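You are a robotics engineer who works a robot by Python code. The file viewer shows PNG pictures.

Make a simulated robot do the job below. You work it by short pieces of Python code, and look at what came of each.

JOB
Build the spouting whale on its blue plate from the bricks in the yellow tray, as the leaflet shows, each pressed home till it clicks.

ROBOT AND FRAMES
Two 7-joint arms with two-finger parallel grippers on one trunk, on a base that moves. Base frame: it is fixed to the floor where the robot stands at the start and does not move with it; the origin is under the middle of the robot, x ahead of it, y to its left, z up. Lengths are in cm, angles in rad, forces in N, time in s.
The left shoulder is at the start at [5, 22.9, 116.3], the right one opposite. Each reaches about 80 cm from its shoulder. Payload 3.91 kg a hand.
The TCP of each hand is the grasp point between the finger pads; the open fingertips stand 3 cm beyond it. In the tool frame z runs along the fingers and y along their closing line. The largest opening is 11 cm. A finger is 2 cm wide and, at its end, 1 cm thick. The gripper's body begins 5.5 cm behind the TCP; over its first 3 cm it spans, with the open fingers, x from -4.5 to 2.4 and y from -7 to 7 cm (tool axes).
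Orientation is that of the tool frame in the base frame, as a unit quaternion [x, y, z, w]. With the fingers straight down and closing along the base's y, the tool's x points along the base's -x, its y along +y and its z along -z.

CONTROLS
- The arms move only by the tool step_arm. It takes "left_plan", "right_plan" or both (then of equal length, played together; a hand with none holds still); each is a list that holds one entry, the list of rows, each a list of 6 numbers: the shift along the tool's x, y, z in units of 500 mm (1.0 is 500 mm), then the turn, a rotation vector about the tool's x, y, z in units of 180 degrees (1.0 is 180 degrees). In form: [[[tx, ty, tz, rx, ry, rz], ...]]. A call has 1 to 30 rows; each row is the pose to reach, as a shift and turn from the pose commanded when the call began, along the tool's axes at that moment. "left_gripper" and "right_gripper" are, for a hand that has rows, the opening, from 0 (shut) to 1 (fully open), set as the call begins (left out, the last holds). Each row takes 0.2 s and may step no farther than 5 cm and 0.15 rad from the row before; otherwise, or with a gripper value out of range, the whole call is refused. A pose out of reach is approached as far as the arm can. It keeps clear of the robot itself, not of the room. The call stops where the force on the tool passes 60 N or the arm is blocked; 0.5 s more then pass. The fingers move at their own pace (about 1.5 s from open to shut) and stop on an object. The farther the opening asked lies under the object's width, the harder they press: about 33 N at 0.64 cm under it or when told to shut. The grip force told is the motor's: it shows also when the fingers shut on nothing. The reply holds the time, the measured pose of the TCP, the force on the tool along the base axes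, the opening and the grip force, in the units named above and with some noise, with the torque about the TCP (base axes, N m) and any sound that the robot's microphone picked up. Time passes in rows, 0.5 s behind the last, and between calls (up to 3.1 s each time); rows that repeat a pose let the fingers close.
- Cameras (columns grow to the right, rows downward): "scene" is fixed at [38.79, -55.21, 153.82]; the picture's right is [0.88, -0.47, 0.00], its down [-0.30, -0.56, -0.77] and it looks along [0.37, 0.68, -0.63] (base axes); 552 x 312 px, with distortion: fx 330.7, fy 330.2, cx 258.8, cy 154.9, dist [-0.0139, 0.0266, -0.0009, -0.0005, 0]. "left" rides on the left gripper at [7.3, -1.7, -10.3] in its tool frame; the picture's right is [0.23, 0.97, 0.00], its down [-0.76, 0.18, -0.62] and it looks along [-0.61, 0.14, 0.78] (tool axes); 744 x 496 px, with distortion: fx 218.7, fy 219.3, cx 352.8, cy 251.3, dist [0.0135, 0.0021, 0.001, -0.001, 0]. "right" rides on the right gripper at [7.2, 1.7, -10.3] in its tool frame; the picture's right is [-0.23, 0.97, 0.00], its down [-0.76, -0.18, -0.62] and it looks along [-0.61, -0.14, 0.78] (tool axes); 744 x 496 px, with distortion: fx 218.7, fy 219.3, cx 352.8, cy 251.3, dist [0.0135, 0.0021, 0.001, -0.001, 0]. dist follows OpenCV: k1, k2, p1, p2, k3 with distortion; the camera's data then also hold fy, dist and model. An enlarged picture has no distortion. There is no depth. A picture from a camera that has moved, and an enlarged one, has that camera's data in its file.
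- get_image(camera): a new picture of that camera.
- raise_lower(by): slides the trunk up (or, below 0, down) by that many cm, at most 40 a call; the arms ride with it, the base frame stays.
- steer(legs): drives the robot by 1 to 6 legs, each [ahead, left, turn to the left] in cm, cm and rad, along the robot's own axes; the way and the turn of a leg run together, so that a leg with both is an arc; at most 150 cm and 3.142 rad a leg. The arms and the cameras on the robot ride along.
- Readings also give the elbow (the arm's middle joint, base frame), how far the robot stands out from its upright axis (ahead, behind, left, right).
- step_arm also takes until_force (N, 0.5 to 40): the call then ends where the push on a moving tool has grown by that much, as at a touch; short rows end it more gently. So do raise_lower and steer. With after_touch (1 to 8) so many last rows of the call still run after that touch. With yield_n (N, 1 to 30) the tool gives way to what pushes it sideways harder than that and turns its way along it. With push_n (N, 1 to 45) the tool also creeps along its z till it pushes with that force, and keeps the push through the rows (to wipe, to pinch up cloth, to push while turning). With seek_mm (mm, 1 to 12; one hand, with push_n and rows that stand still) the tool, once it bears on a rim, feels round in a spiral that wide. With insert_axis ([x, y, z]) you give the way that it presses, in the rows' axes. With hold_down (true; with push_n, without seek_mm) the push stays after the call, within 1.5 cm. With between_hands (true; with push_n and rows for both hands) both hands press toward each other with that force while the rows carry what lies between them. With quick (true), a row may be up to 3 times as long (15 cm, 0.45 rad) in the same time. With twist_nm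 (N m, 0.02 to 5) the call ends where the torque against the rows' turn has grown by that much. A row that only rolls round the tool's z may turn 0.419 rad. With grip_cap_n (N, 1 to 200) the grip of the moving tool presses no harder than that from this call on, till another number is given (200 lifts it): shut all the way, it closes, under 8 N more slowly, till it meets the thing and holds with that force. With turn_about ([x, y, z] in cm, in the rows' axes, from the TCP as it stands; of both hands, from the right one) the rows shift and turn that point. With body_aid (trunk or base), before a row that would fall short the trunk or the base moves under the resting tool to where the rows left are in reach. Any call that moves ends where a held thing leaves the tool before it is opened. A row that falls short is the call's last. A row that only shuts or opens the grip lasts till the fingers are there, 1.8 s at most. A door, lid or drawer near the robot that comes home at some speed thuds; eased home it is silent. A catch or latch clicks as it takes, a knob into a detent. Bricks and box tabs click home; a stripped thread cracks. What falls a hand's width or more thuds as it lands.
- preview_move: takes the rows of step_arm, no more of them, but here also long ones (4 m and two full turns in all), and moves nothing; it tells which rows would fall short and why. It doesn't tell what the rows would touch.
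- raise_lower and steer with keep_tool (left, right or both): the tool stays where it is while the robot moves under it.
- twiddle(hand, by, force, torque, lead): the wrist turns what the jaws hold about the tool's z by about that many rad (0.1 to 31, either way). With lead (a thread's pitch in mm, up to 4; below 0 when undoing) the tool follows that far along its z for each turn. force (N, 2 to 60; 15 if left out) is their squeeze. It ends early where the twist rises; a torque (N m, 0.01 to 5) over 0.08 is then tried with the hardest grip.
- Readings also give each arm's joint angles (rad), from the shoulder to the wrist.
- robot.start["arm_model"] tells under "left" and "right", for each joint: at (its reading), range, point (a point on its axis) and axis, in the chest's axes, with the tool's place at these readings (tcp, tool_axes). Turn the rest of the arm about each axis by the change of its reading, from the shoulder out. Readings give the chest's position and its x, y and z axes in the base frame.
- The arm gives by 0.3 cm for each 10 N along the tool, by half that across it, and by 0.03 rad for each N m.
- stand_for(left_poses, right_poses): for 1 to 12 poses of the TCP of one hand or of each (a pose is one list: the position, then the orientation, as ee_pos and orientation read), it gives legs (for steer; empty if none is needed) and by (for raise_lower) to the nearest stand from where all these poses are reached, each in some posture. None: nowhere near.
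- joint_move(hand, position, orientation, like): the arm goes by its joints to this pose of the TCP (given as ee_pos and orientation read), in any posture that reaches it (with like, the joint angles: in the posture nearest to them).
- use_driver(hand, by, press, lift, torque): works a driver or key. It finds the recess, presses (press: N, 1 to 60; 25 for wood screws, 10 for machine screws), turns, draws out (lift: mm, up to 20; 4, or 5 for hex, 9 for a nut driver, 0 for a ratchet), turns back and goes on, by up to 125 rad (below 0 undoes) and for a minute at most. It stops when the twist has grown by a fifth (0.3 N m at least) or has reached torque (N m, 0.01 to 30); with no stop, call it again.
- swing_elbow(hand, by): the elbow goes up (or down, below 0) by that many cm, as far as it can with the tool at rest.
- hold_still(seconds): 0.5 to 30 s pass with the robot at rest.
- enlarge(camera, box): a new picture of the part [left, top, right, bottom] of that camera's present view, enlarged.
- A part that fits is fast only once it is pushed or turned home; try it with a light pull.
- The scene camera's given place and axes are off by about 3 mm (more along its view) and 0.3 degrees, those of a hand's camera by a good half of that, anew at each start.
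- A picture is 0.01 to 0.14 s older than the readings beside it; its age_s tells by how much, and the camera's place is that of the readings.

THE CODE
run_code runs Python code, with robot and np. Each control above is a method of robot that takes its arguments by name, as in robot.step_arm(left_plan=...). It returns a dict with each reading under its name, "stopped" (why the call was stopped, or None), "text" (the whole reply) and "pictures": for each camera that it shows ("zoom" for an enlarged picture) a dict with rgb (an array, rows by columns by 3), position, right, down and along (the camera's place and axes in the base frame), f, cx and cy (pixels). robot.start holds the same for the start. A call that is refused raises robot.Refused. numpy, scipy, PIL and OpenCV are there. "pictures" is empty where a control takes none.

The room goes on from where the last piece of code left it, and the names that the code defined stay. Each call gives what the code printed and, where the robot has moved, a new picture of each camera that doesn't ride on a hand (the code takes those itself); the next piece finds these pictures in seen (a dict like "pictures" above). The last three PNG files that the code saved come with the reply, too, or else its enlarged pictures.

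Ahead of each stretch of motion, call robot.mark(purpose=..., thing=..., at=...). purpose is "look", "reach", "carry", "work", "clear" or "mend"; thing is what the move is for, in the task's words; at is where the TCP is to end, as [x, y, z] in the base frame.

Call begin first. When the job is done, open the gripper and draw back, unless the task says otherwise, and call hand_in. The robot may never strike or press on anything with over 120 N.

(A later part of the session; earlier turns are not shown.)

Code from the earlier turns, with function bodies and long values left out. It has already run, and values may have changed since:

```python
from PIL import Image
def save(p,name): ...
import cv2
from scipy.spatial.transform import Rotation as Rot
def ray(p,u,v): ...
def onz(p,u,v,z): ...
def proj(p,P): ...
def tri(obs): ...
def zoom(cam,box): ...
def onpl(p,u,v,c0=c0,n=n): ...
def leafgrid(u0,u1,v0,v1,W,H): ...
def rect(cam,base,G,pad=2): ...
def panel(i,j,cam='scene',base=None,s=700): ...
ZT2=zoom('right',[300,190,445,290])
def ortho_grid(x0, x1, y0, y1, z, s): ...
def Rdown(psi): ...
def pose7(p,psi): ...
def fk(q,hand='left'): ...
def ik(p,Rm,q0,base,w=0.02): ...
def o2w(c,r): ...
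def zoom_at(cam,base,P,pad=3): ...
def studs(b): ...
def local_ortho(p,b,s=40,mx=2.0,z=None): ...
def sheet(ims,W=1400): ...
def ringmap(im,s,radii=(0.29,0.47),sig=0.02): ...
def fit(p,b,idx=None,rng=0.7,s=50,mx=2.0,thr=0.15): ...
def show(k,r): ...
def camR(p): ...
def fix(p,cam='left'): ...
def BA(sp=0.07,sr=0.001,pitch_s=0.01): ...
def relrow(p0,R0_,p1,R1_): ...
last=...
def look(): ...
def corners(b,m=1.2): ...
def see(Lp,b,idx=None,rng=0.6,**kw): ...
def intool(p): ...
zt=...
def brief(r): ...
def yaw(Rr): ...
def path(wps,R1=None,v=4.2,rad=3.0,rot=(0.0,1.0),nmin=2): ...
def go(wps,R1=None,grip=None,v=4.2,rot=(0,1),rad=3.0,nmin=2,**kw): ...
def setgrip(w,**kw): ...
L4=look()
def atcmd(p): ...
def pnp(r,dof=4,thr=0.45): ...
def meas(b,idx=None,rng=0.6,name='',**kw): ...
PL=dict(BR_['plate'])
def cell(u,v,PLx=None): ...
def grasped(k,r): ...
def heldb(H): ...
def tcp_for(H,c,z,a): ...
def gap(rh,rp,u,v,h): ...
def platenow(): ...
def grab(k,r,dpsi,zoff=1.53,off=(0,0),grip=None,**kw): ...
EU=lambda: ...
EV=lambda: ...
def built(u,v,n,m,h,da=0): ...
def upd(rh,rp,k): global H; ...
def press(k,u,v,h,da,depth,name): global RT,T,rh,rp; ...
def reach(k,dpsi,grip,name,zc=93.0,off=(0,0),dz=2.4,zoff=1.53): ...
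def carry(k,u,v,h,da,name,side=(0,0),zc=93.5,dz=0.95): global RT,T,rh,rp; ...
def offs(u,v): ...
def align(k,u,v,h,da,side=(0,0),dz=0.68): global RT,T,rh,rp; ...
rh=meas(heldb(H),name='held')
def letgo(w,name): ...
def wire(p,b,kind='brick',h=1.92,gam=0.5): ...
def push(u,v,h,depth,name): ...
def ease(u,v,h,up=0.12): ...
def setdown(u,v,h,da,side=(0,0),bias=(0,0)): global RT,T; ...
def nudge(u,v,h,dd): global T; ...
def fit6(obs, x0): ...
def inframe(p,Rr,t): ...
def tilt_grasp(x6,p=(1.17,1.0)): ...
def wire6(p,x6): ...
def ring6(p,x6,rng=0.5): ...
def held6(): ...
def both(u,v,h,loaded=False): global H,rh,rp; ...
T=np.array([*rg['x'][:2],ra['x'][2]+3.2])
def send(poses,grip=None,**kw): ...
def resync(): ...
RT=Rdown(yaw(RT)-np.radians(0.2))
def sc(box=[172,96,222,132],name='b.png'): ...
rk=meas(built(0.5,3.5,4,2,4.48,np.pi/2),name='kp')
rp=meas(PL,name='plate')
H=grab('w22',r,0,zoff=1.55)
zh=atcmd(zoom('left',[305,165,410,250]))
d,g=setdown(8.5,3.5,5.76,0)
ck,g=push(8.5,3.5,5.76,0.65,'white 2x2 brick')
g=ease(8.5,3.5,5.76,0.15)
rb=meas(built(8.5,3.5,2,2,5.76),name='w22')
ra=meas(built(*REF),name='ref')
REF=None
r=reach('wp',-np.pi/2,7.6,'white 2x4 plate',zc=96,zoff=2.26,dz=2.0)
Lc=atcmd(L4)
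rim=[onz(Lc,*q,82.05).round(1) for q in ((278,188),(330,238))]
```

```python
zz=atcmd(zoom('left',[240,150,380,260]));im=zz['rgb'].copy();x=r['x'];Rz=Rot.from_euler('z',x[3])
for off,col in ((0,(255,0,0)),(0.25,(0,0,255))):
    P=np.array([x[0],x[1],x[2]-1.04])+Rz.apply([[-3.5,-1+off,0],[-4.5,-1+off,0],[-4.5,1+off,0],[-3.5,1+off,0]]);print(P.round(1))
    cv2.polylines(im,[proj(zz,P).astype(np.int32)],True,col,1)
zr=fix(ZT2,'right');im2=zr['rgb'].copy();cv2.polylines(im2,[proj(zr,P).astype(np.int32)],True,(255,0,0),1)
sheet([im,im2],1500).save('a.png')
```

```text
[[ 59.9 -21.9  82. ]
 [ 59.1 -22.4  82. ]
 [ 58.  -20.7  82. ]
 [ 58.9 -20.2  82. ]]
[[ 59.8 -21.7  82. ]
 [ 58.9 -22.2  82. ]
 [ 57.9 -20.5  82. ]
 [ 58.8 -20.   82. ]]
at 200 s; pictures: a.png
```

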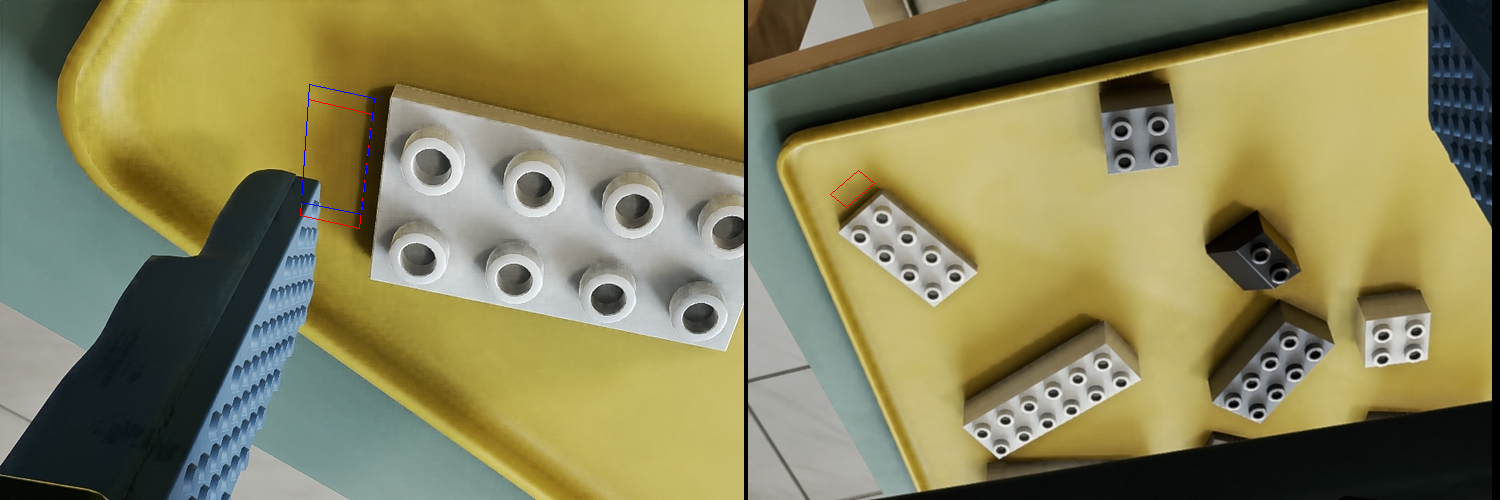

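```python
H=grab('wp',r,-np.pi/2,zoff=2.28,grip=7.1);FIXH=True
assert 6.1<last['left_width']<6.45 and H['t'][2]<2.42
carry('wp',8.5,3.5,6.4,np.pi,'white 2x4 plate',zc=97.5,dz=0.95)
print(grasped('wp',rh))
REF=(8,3.5,5,4,3.84);both(8.5,3.5,6.4)
rk=meas(built(0.5,3.5,4,2,4.48,np.pi/2),name='kp');gap(rk,rp,0.5,3.5,4.48)
zt=zoom_at('left',atcmd(L4),np.r_[corners(built(1.5,3.5,4,4,4.48)),corners(built(1.5,3.5,4,4,0.5))],3);Image.fromarray((255*(zt['rgb']/255.)**0.6).astype(np.uint8)).save('b.png')
```

```text
{'stopped': None, 'clock': 200.9, 'left_ee_pos': [62.53, -19.36, 85.38], 'left_orientation': [0.496, 0.868, -0.003, -0.002], 'left_contact_force': [-0.1, 0.5, -0.4], 'left_torque': [0.0, 0.0, 0.01], 'left_width': 7.14, 'left_grasp_force': 0.1, 'left_joint angles': [0.988, 0.641, -1.112, 1.604, 1.119, -1.658, 0.602]}
   >> left joints allow a turn about the tool's z of: [3.665, -2.618]
{'stopped': None, 'clock': 201.9, 'left_ee_pos': [62.51, -19.36, 85.38], 'left_orientation': [0.496, 0.868, -0.003, -0.002], 'left_contact_force': [0.6, 0.6, 1.2], 'left_torque': [0.02, 0.02, 0.0], 'left_width': 6.27, 'left_grasp_force': 32.9, 'left_joint angles': [0.988, 0.641, -1.112, 1.606, 1.119, -1.658, 0.604]}
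   >> left_mean force: [-0.02, -0.15, 0.14]
   >> left joints allow a turn about the tool's z of: [3.665, -2.618]
held xyz [ 62.48  -19.305  83.083] a 30.44 rms 0.005 n 8 | 6dof [ 62.486 -19.311  83.069] [30.43 -0.79 -0.02] 0.003 | at z [ 62.493 -19.32 ] 83.052
{'k': 'wp', 't': array([-0.04055325,  0.03698638,  2.24896053]), 'da': np.float64(1.5683885671457047)}
[71.84 47.   91.52] 18.799396095206017
{'stopped': None, 'clock': 206.8, 'left_ee_pos': [71.91, 47.07, 92.41], 'left_orientation': [-0.164, 0.986, 0.0, -0.001], 'left_contact_force': [-0.7, -0.1, 0.2], 'left_torque': [0.02, 0.02, 0.03], 'left_width': 6.27, 'left_grasp_force': 32.7, 'left_joint angles': [0.983, 2.166, -1.658, 1.408, 2.033, -1.08, 0.241]}
   >> left joints allow a turn about the tool's z of: [3.316, -3.142]
held xyz [71.852 47.03  90.239] a 108.51 rms 0.004 n 8 | 6dof [71.859 47.034 90.224] [108.57  -0.65  -0.15] 0.003 | at z [71.861 47.031] 90.222
plate xyz [70.347 51.721 82.943] a -71.36 rms 0.008 n 32 | 6dof [70.346 51.717 82.959] [-71.37  -0.1   -0.14] 0.006 | at z [70.365 51.746] 82.872
   offset u,v [ 0.126 -0.074] gap 0.896 turn -0.13
{'k': 'wp', 't': array([-0.02117926,  0.02264518,  2.23256583]), 'da': np.float64(1.5658243658544146)}
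held xyz [71.853 47.031 90.237] a 108.49 rms 0.004 n 8 | 6dof [71.861 47.035 90.222] [108.56  -0.61  -0.17] 0.004 | at z [71.861 47.031] 90.222
   in-hand [-0.023  0.023  2.235]
plate xyz [70.347 51.72  82.944] a -71.36 rms 0.008 n 32 | 6dof [70.346 51.717 82.96 ] [-71.37  -0.1   -0.14] 0.006 | at z [70.366 51.745] 82.872
   offset u,v [ 0.111 -0.054] gap 0.879 turn 0.02
ref xyz [71.605 47.928 86.847] a -71.32 rms 0.003 n 5 | 6dof [71.597 47.911 86.869] [-71.59  -0.47  -0.87] 0.002 | at z [71.637 47.949] 86.784
   offset u,v [ 0.115 -0.034] gap 0.816 turn 0.0
kp xyz [67.784 59.338 87.451] a 18.5 rms 0.002 n 8 | 6dof [67.783 59.335 87.454] [18.47 -0.27 -0.03] 0.001 | at z [67.798 59.441] 87.352
   offset u,v [-0.033  0.031] gap -0.036 turn -0.15
at 207 s; pictures: scene, a.png, b.png
```

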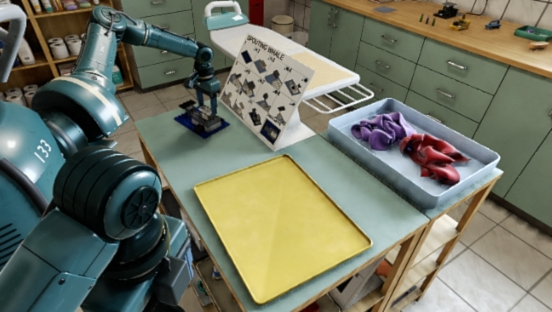

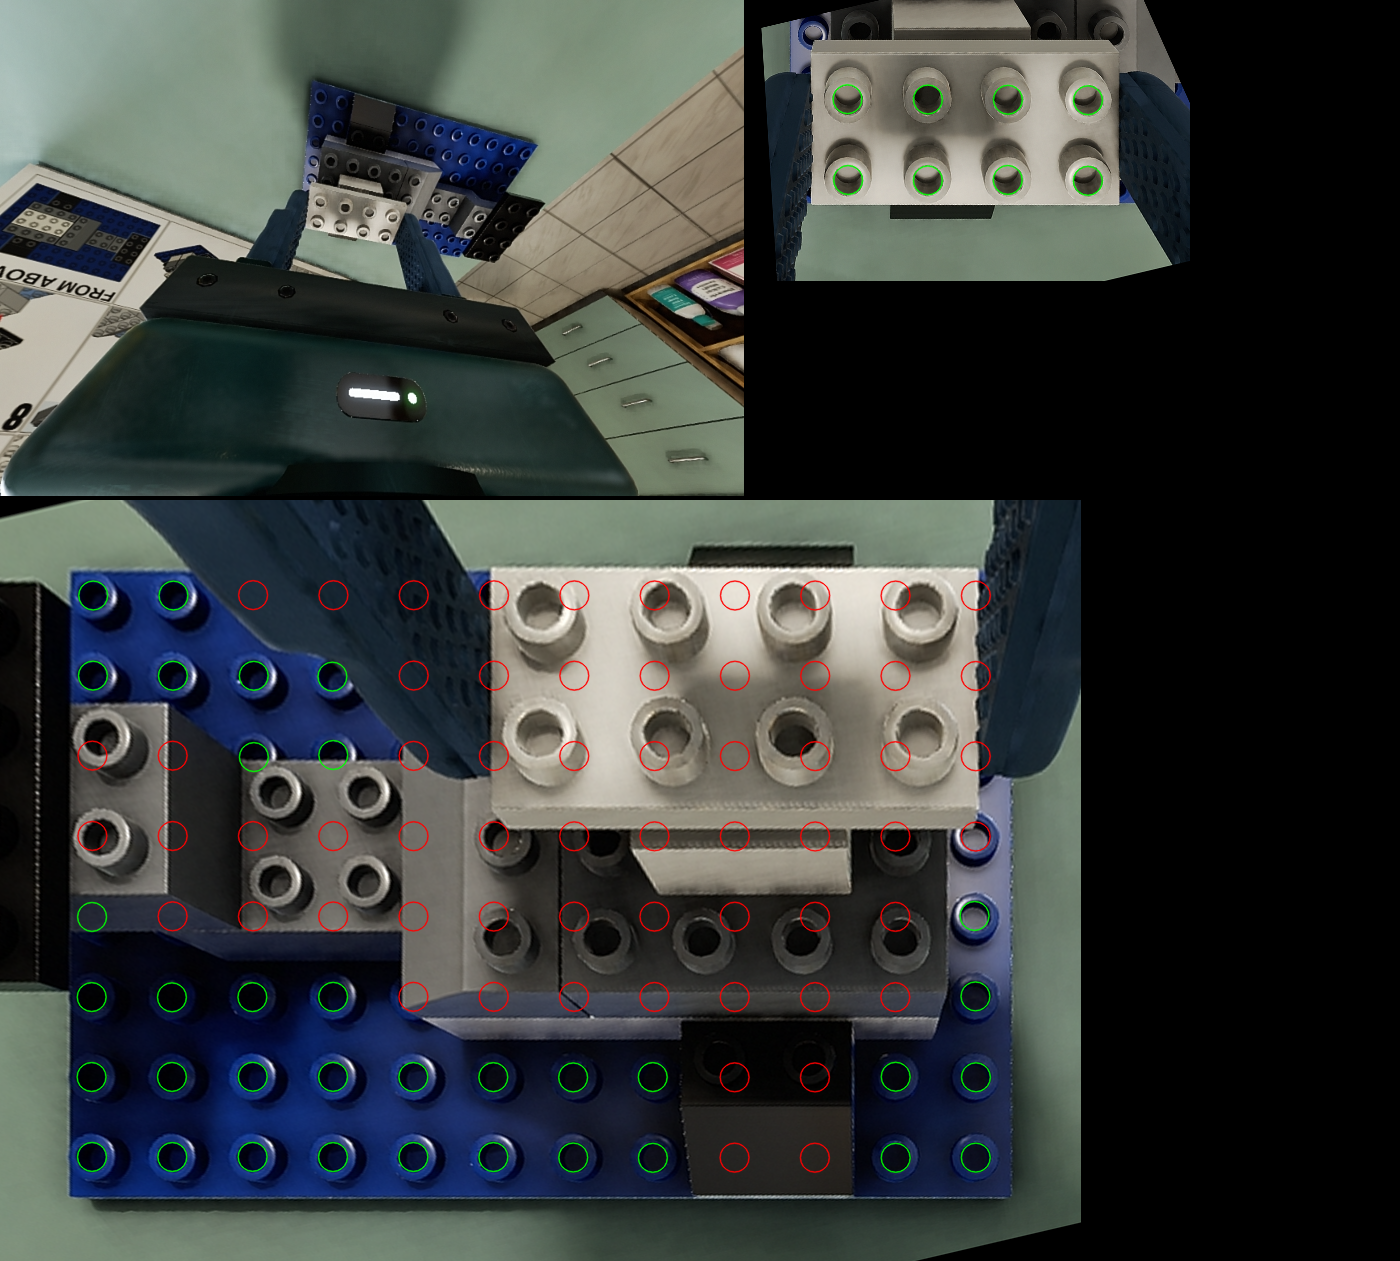

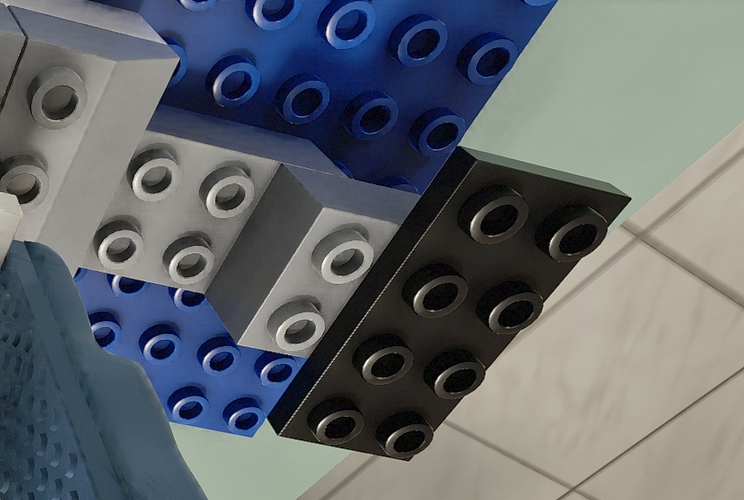

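```python
REF=None;H['t']=np.array([-0.03,0.028,2.24]);H['da']=1.567
both(8.5,3.5,6.4)
d,g=setdown(8.5,3.5,6.4,np.pi)
assert np.linalg.norm(d)<0.045 or g<0.35
ck,g=push(8.5,3.5,6.4,0.7,'white 2x4 plate');print(ck,g)
sc([192,104,226,128])
```

```text
held xyz [71.858 47.035 90.227] a 108.55 rms 0.003 n 8 | 6dof [71.863 47.037 90.216] [108.59  -0.53  -0.11] 0.002 | at z [71.858 47.038] 90.231
   in-hand [-0.029  0.025  2.244]
plate xyz [70.347 51.721 82.943] a -71.36 rms 0.007 n 32 | 6dof [70.346 51.717 82.958] [-71.37  -0.1   -0.14] 0.006 | at z [70.365 51.747] 82.872
   offset u,v [ 0.121 -0.065] gap 0.889 turn -0.06
{'stopped': None, 'clock': 207.7, 'left_ee_pos': [71.92, 47.26, 91.89], 'left_orientation': [-0.164, 0.986, 0.0, -0.001], 'left_contact_force': [-0.2, -0.2, -0.4], 'left_torque': [0.0, 0.02, 0.0], 'left_width': 6.27, 'left_grasp_force': 33.0, 'left_joint angles': [0.986, 2.159, -1.669, 1.398, 2.035, -1.073, 0.236]}
   >> left joints allow a turn about the tool's z of: [3.316, -3.142]
held xyz [71.88  47.169 89.901] a 108.61 rms 0.003 n 8 | 6dof [71.885 47.172 89.891] [108.63  -0.53  -0.07] 0.002 | at z [71.881 47.173] 89.903
   in-hand [-0.028  0.025  2.242]
plate xyz [70.303 51.753 82.939] a -71.29 rms 0.008 n 34 | 6dof [70.302 51.749 82.954] [-71.3   -0.11  -0.14] 0.006 | at z [70.296 51.746] 82.943
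   offset u,v [0.044 0.025] gap 0.564 turn -0.07
{'stopped': None, 'clock': 208.6, 'left_ee_pos': [71.96, 47.19, 91.86], 'left_orientation': [-0.164, 0.986, 0.0, 0.0], 'left_contact_force': [-1.1, 0.3, 3.8], 'left_torque': [0.0, -0.03, 0.02], 'left_width': 6.27, 'left_grasp_force': 32.3, 'left_joint angles': [0.988, 2.157, -1.676, 1.4, 2.035, -1.068, 0.236]}
   >> left joints allow a turn about the tool's z of: [3.316, -3.142]
held xyz [71.855 47.194 89.554] a 108.61 rms 0.003 n 8 | 6dof [71.861 47.197 89.543] [108.64  -0.53  -0.11] 0.002 | at z [71.855 47.196] 89.559
   in-hand [-0.03   0.025  2.245]
plate xyz [70.354 51.742 82.741] a -71.34 rms 0.009 n 32 | 6dof [70.353 51.739 82.752] [-71.35  -0.18  -0.12] 0.007 | at z [70.306 51.652] 82.939
   offset u,v [-0.013 -0.033] gap 0.418 turn -0.02
{'stopped': None, 'clock': 209.6, 'left_ee_pos': [71.87, 47.11, 91.52], 'left_orientation': [-0.164, 0.986, -0.001, 0.002], 'left_contact_force': [-0.1, -1.6, 15.1], 'left_torque': [-0.14, 0.1, -0.06], 'left_width': 6.27, 'left_grasp_force': 33.0, 'left_joint angles': [0.997, 2.15, -1.691, 1.391, 2.039, -1.056, 0.23]}
   >> left joints allow a turn about the tool's z of: [3.316, -3.142]
   >> heard: click
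held xyz [71.848 47.187 88.646] a 108.57 rms 0.004 n 8 | 6dof [71.855 47.191 88.633] [108.63  -0.56  -0.15] 0.003 | at z [71.855 47.196] 88.639
   in-hand [-0.021  0.021  2.232]
plate xyz [70.281 51.722 82.257] a -71.5 rms 0.01 n 33 | 6dof [70.282 51.716 82.255] [-71.49  -0.34  -0.01] 0.007 | at z [70.271 51.7  ] 82.298
   offset u,v [-0.009  0.056] gap -0.018 turn 0.14
True -0.01835506722214042
at 210 s; pictures: scene, a.png, b.png
```

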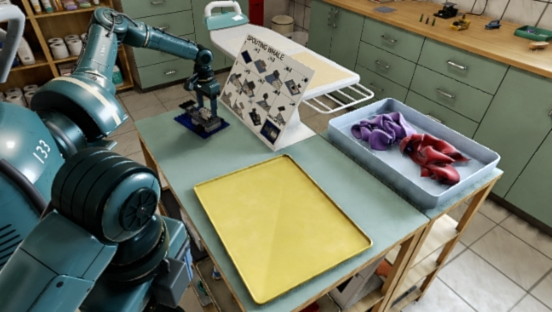

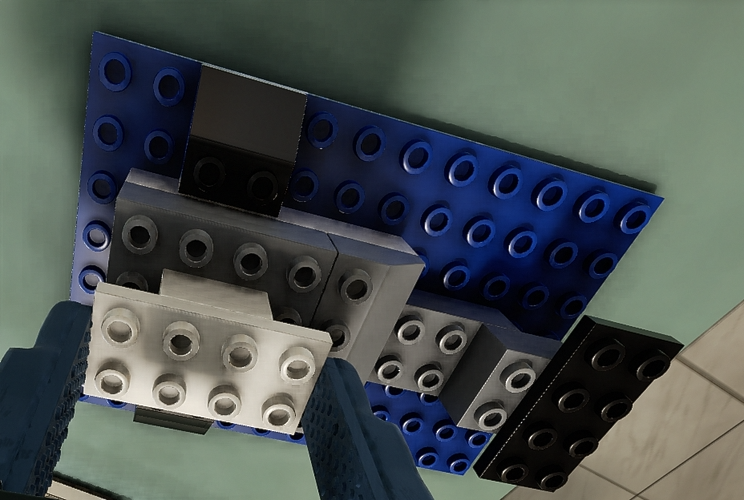

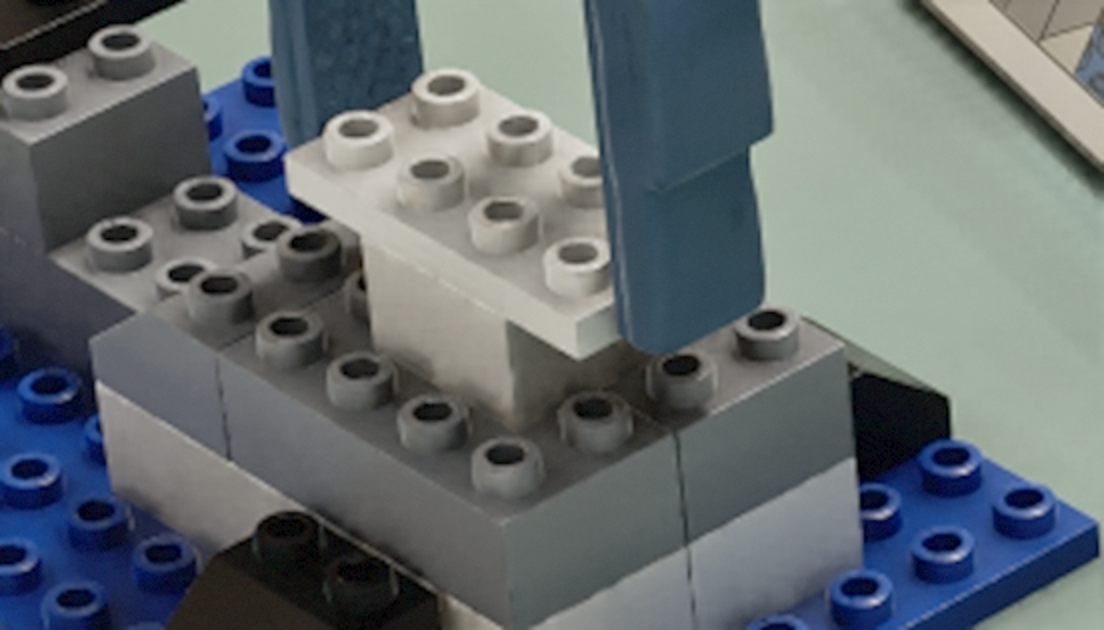

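```python
g=ease(8.5,3.5,6.4,0.1);assert g<0.06
robot.mark(purpose='clear',thing='spouting whale',at=[64,45,108])
send([(T+[0,0,dz],RT) for dz in (-0.02,-0.02,-0.02,-0.02,1.0,3.0)],11)
rp=meas(PL,name='plate')
for nm,a in (('wp',(8.5,3.5,4,2,6.4)),('kp',(0.5,3.5,4,2,4.48,np.pi/2))):
    rk=meas(built(*a),name=nm);gap(rk,rp,a[0],a[1],a[4])
go([[*T[:2],102],[64,45,108]])
Lf=look();zt=zoom_at('left',Lf,np.r_[corners(PL),corners(dict(PL,z=PL['z']+6))],4)
Image.fromarray((255*(zt['rgb'][::-1,::-1]/255.)**0.65).astype(np.uint8)).save('a.png')
sc([172,95,234,140])
```

```text
{'stopped': None, 'clock': 210.3, 'left_ee_pos': [71.89, 47.11, 91.53], 'left_orientation': [-0.163, 0.987, -0.001, 0.0], 'left_contact_force': [0.5, 0.4, -1.5], 'left_torque': [-0.05, 0.0, 0.02], 'left_width': 6.27, 'left_grasp_force': 32.6, 'left_joint angles': [0.993, 2.154, -1.684, 1.398, 2.037, -1.063, 0.234]}
   >> left joints allow a turn about the tool's z of: [3.316, -3.142]
held xyz [71.856 47.193 89.433] a 108.6 rms 0.003 n 8 | 6dof [71.86  47.196 89.422] [108.62  -0.52  -0.07] 0.002 | at z [71.855 47.196] 89.439
   in-hand [-0.03   0.025  2.246]
plate xyz [70.299 51.724 83.05 ] a -71.47 rms 0.007 n 32 | 6dof [70.299 51.722 83.051] [-71.46  -0.17  -0.02] 0.006 | at z [70.33 51.77] 82.939
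   offset u,v [-0.013  0.036] gap -0.011 turn 0.11
{'stopped': None, 'clock': 212.0, 'left_ee_pos': [71.93, 47.17, 94.45], 'left_orientation': [-0.163, 0.987, -0.001, 0.0], 'left_contact_force': [0.1, 0.8, 0.2], 'left_torque': [0.0, 0.01, -0.01], 'left_width': 11.0, 'left_grasp_force': 0.1, 'left_joint angles': [0.967, 2.196, -1.6, 1.41, 2.039, -1.133, 0.234]}
   >> left joints allow a turn about the tool's z of: [3.316, -3.142]
plate xyz [70.271 51.748 82.881] a -71.46 rms 0.008 n 38 | 6dof [70.272 51.746 82.881] [-71.45  -0.08   0.03] 0.008 | at z [70.263 51.726] 82.939
wp xyz [71.829 47.208 89.257] a -71.4 rms 0.003 n 8 | 6dof [71.833 47.208 89.25 ] [-71.21  -0.25   0.48] 0.002 | at z [71.793 47.189] 89.339
   offset u,v [-0.     0.034] gap -0.024 turn 0.06
kp xyz [67.716 59.365 87.393] a 18.46 rms 0.001 n 8 | 6dof [67.715 59.365 87.394] [18.43 -0.18 -0.04] 0.001 | at z [67.706 59.335] 87.419
   offset u,v [-0.035 -0.   ] gap 0.032 turn -0.08
{'stopped': None, 'clock': 213.9, 'left_ee_pos': [64.07, 45.1, 108.0], 'left_orientation': [-0.163, 0.987, -0.001, 0.001], 'left_contact_force': [-0.3, -0.1, -0.2], 'left_torque': [-0.01, 0.01, 0.01], 'left_width': 11.0, 'left_grasp_force': 0.0, 'left_joint angles': [0.998, 2.56, -1.316, 1.703, 2.032, -1.436, 0.304]}
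   >> left joints allow a turn about the tool's z of: [3.316, -2.618]
at 214 s; pictures: scene, a.png, b.png
```

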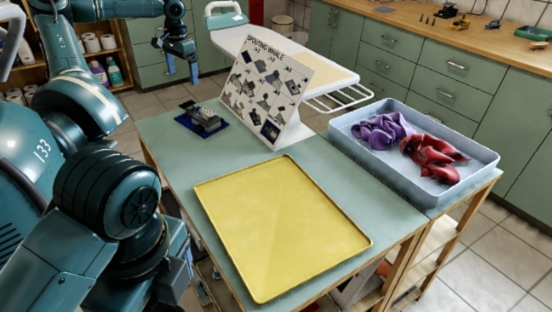

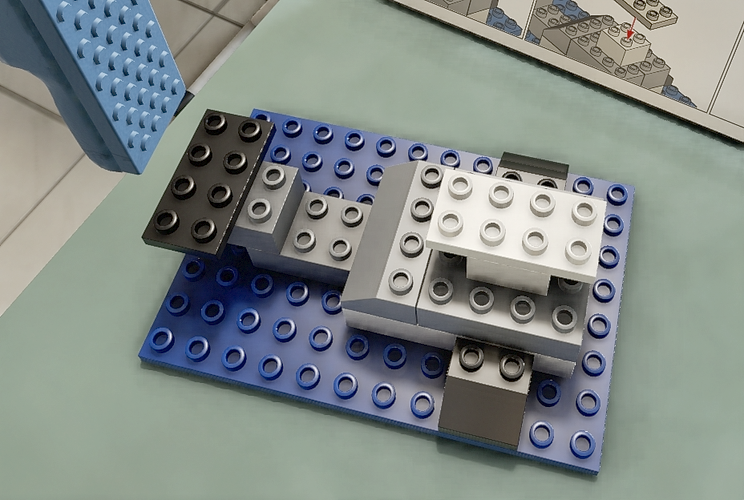

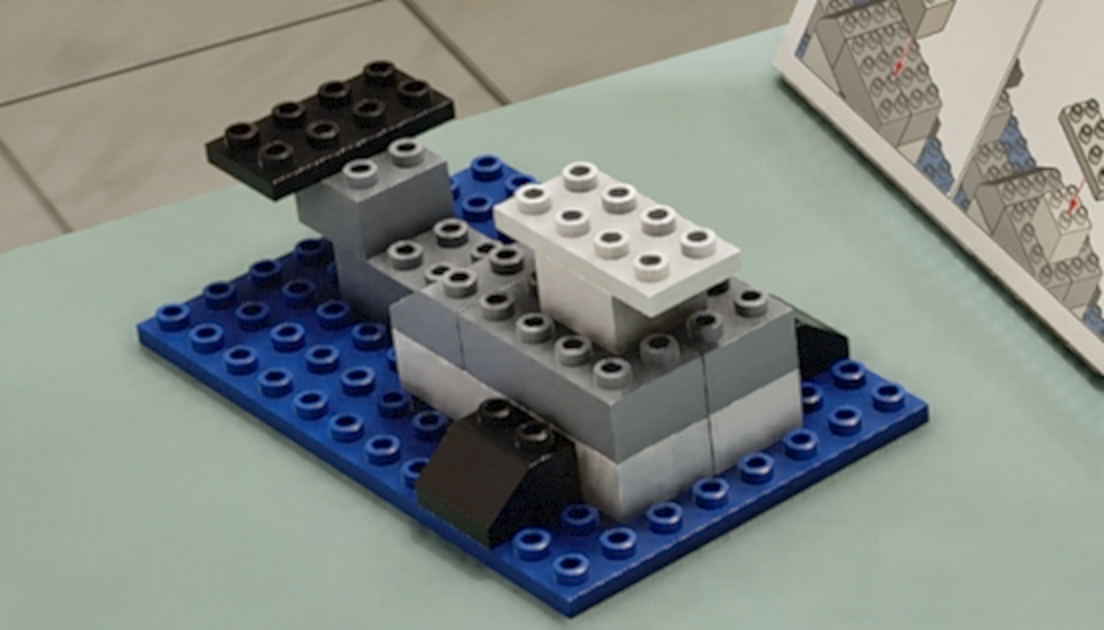

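Request:
hand_in()

```text
Handed in.
```

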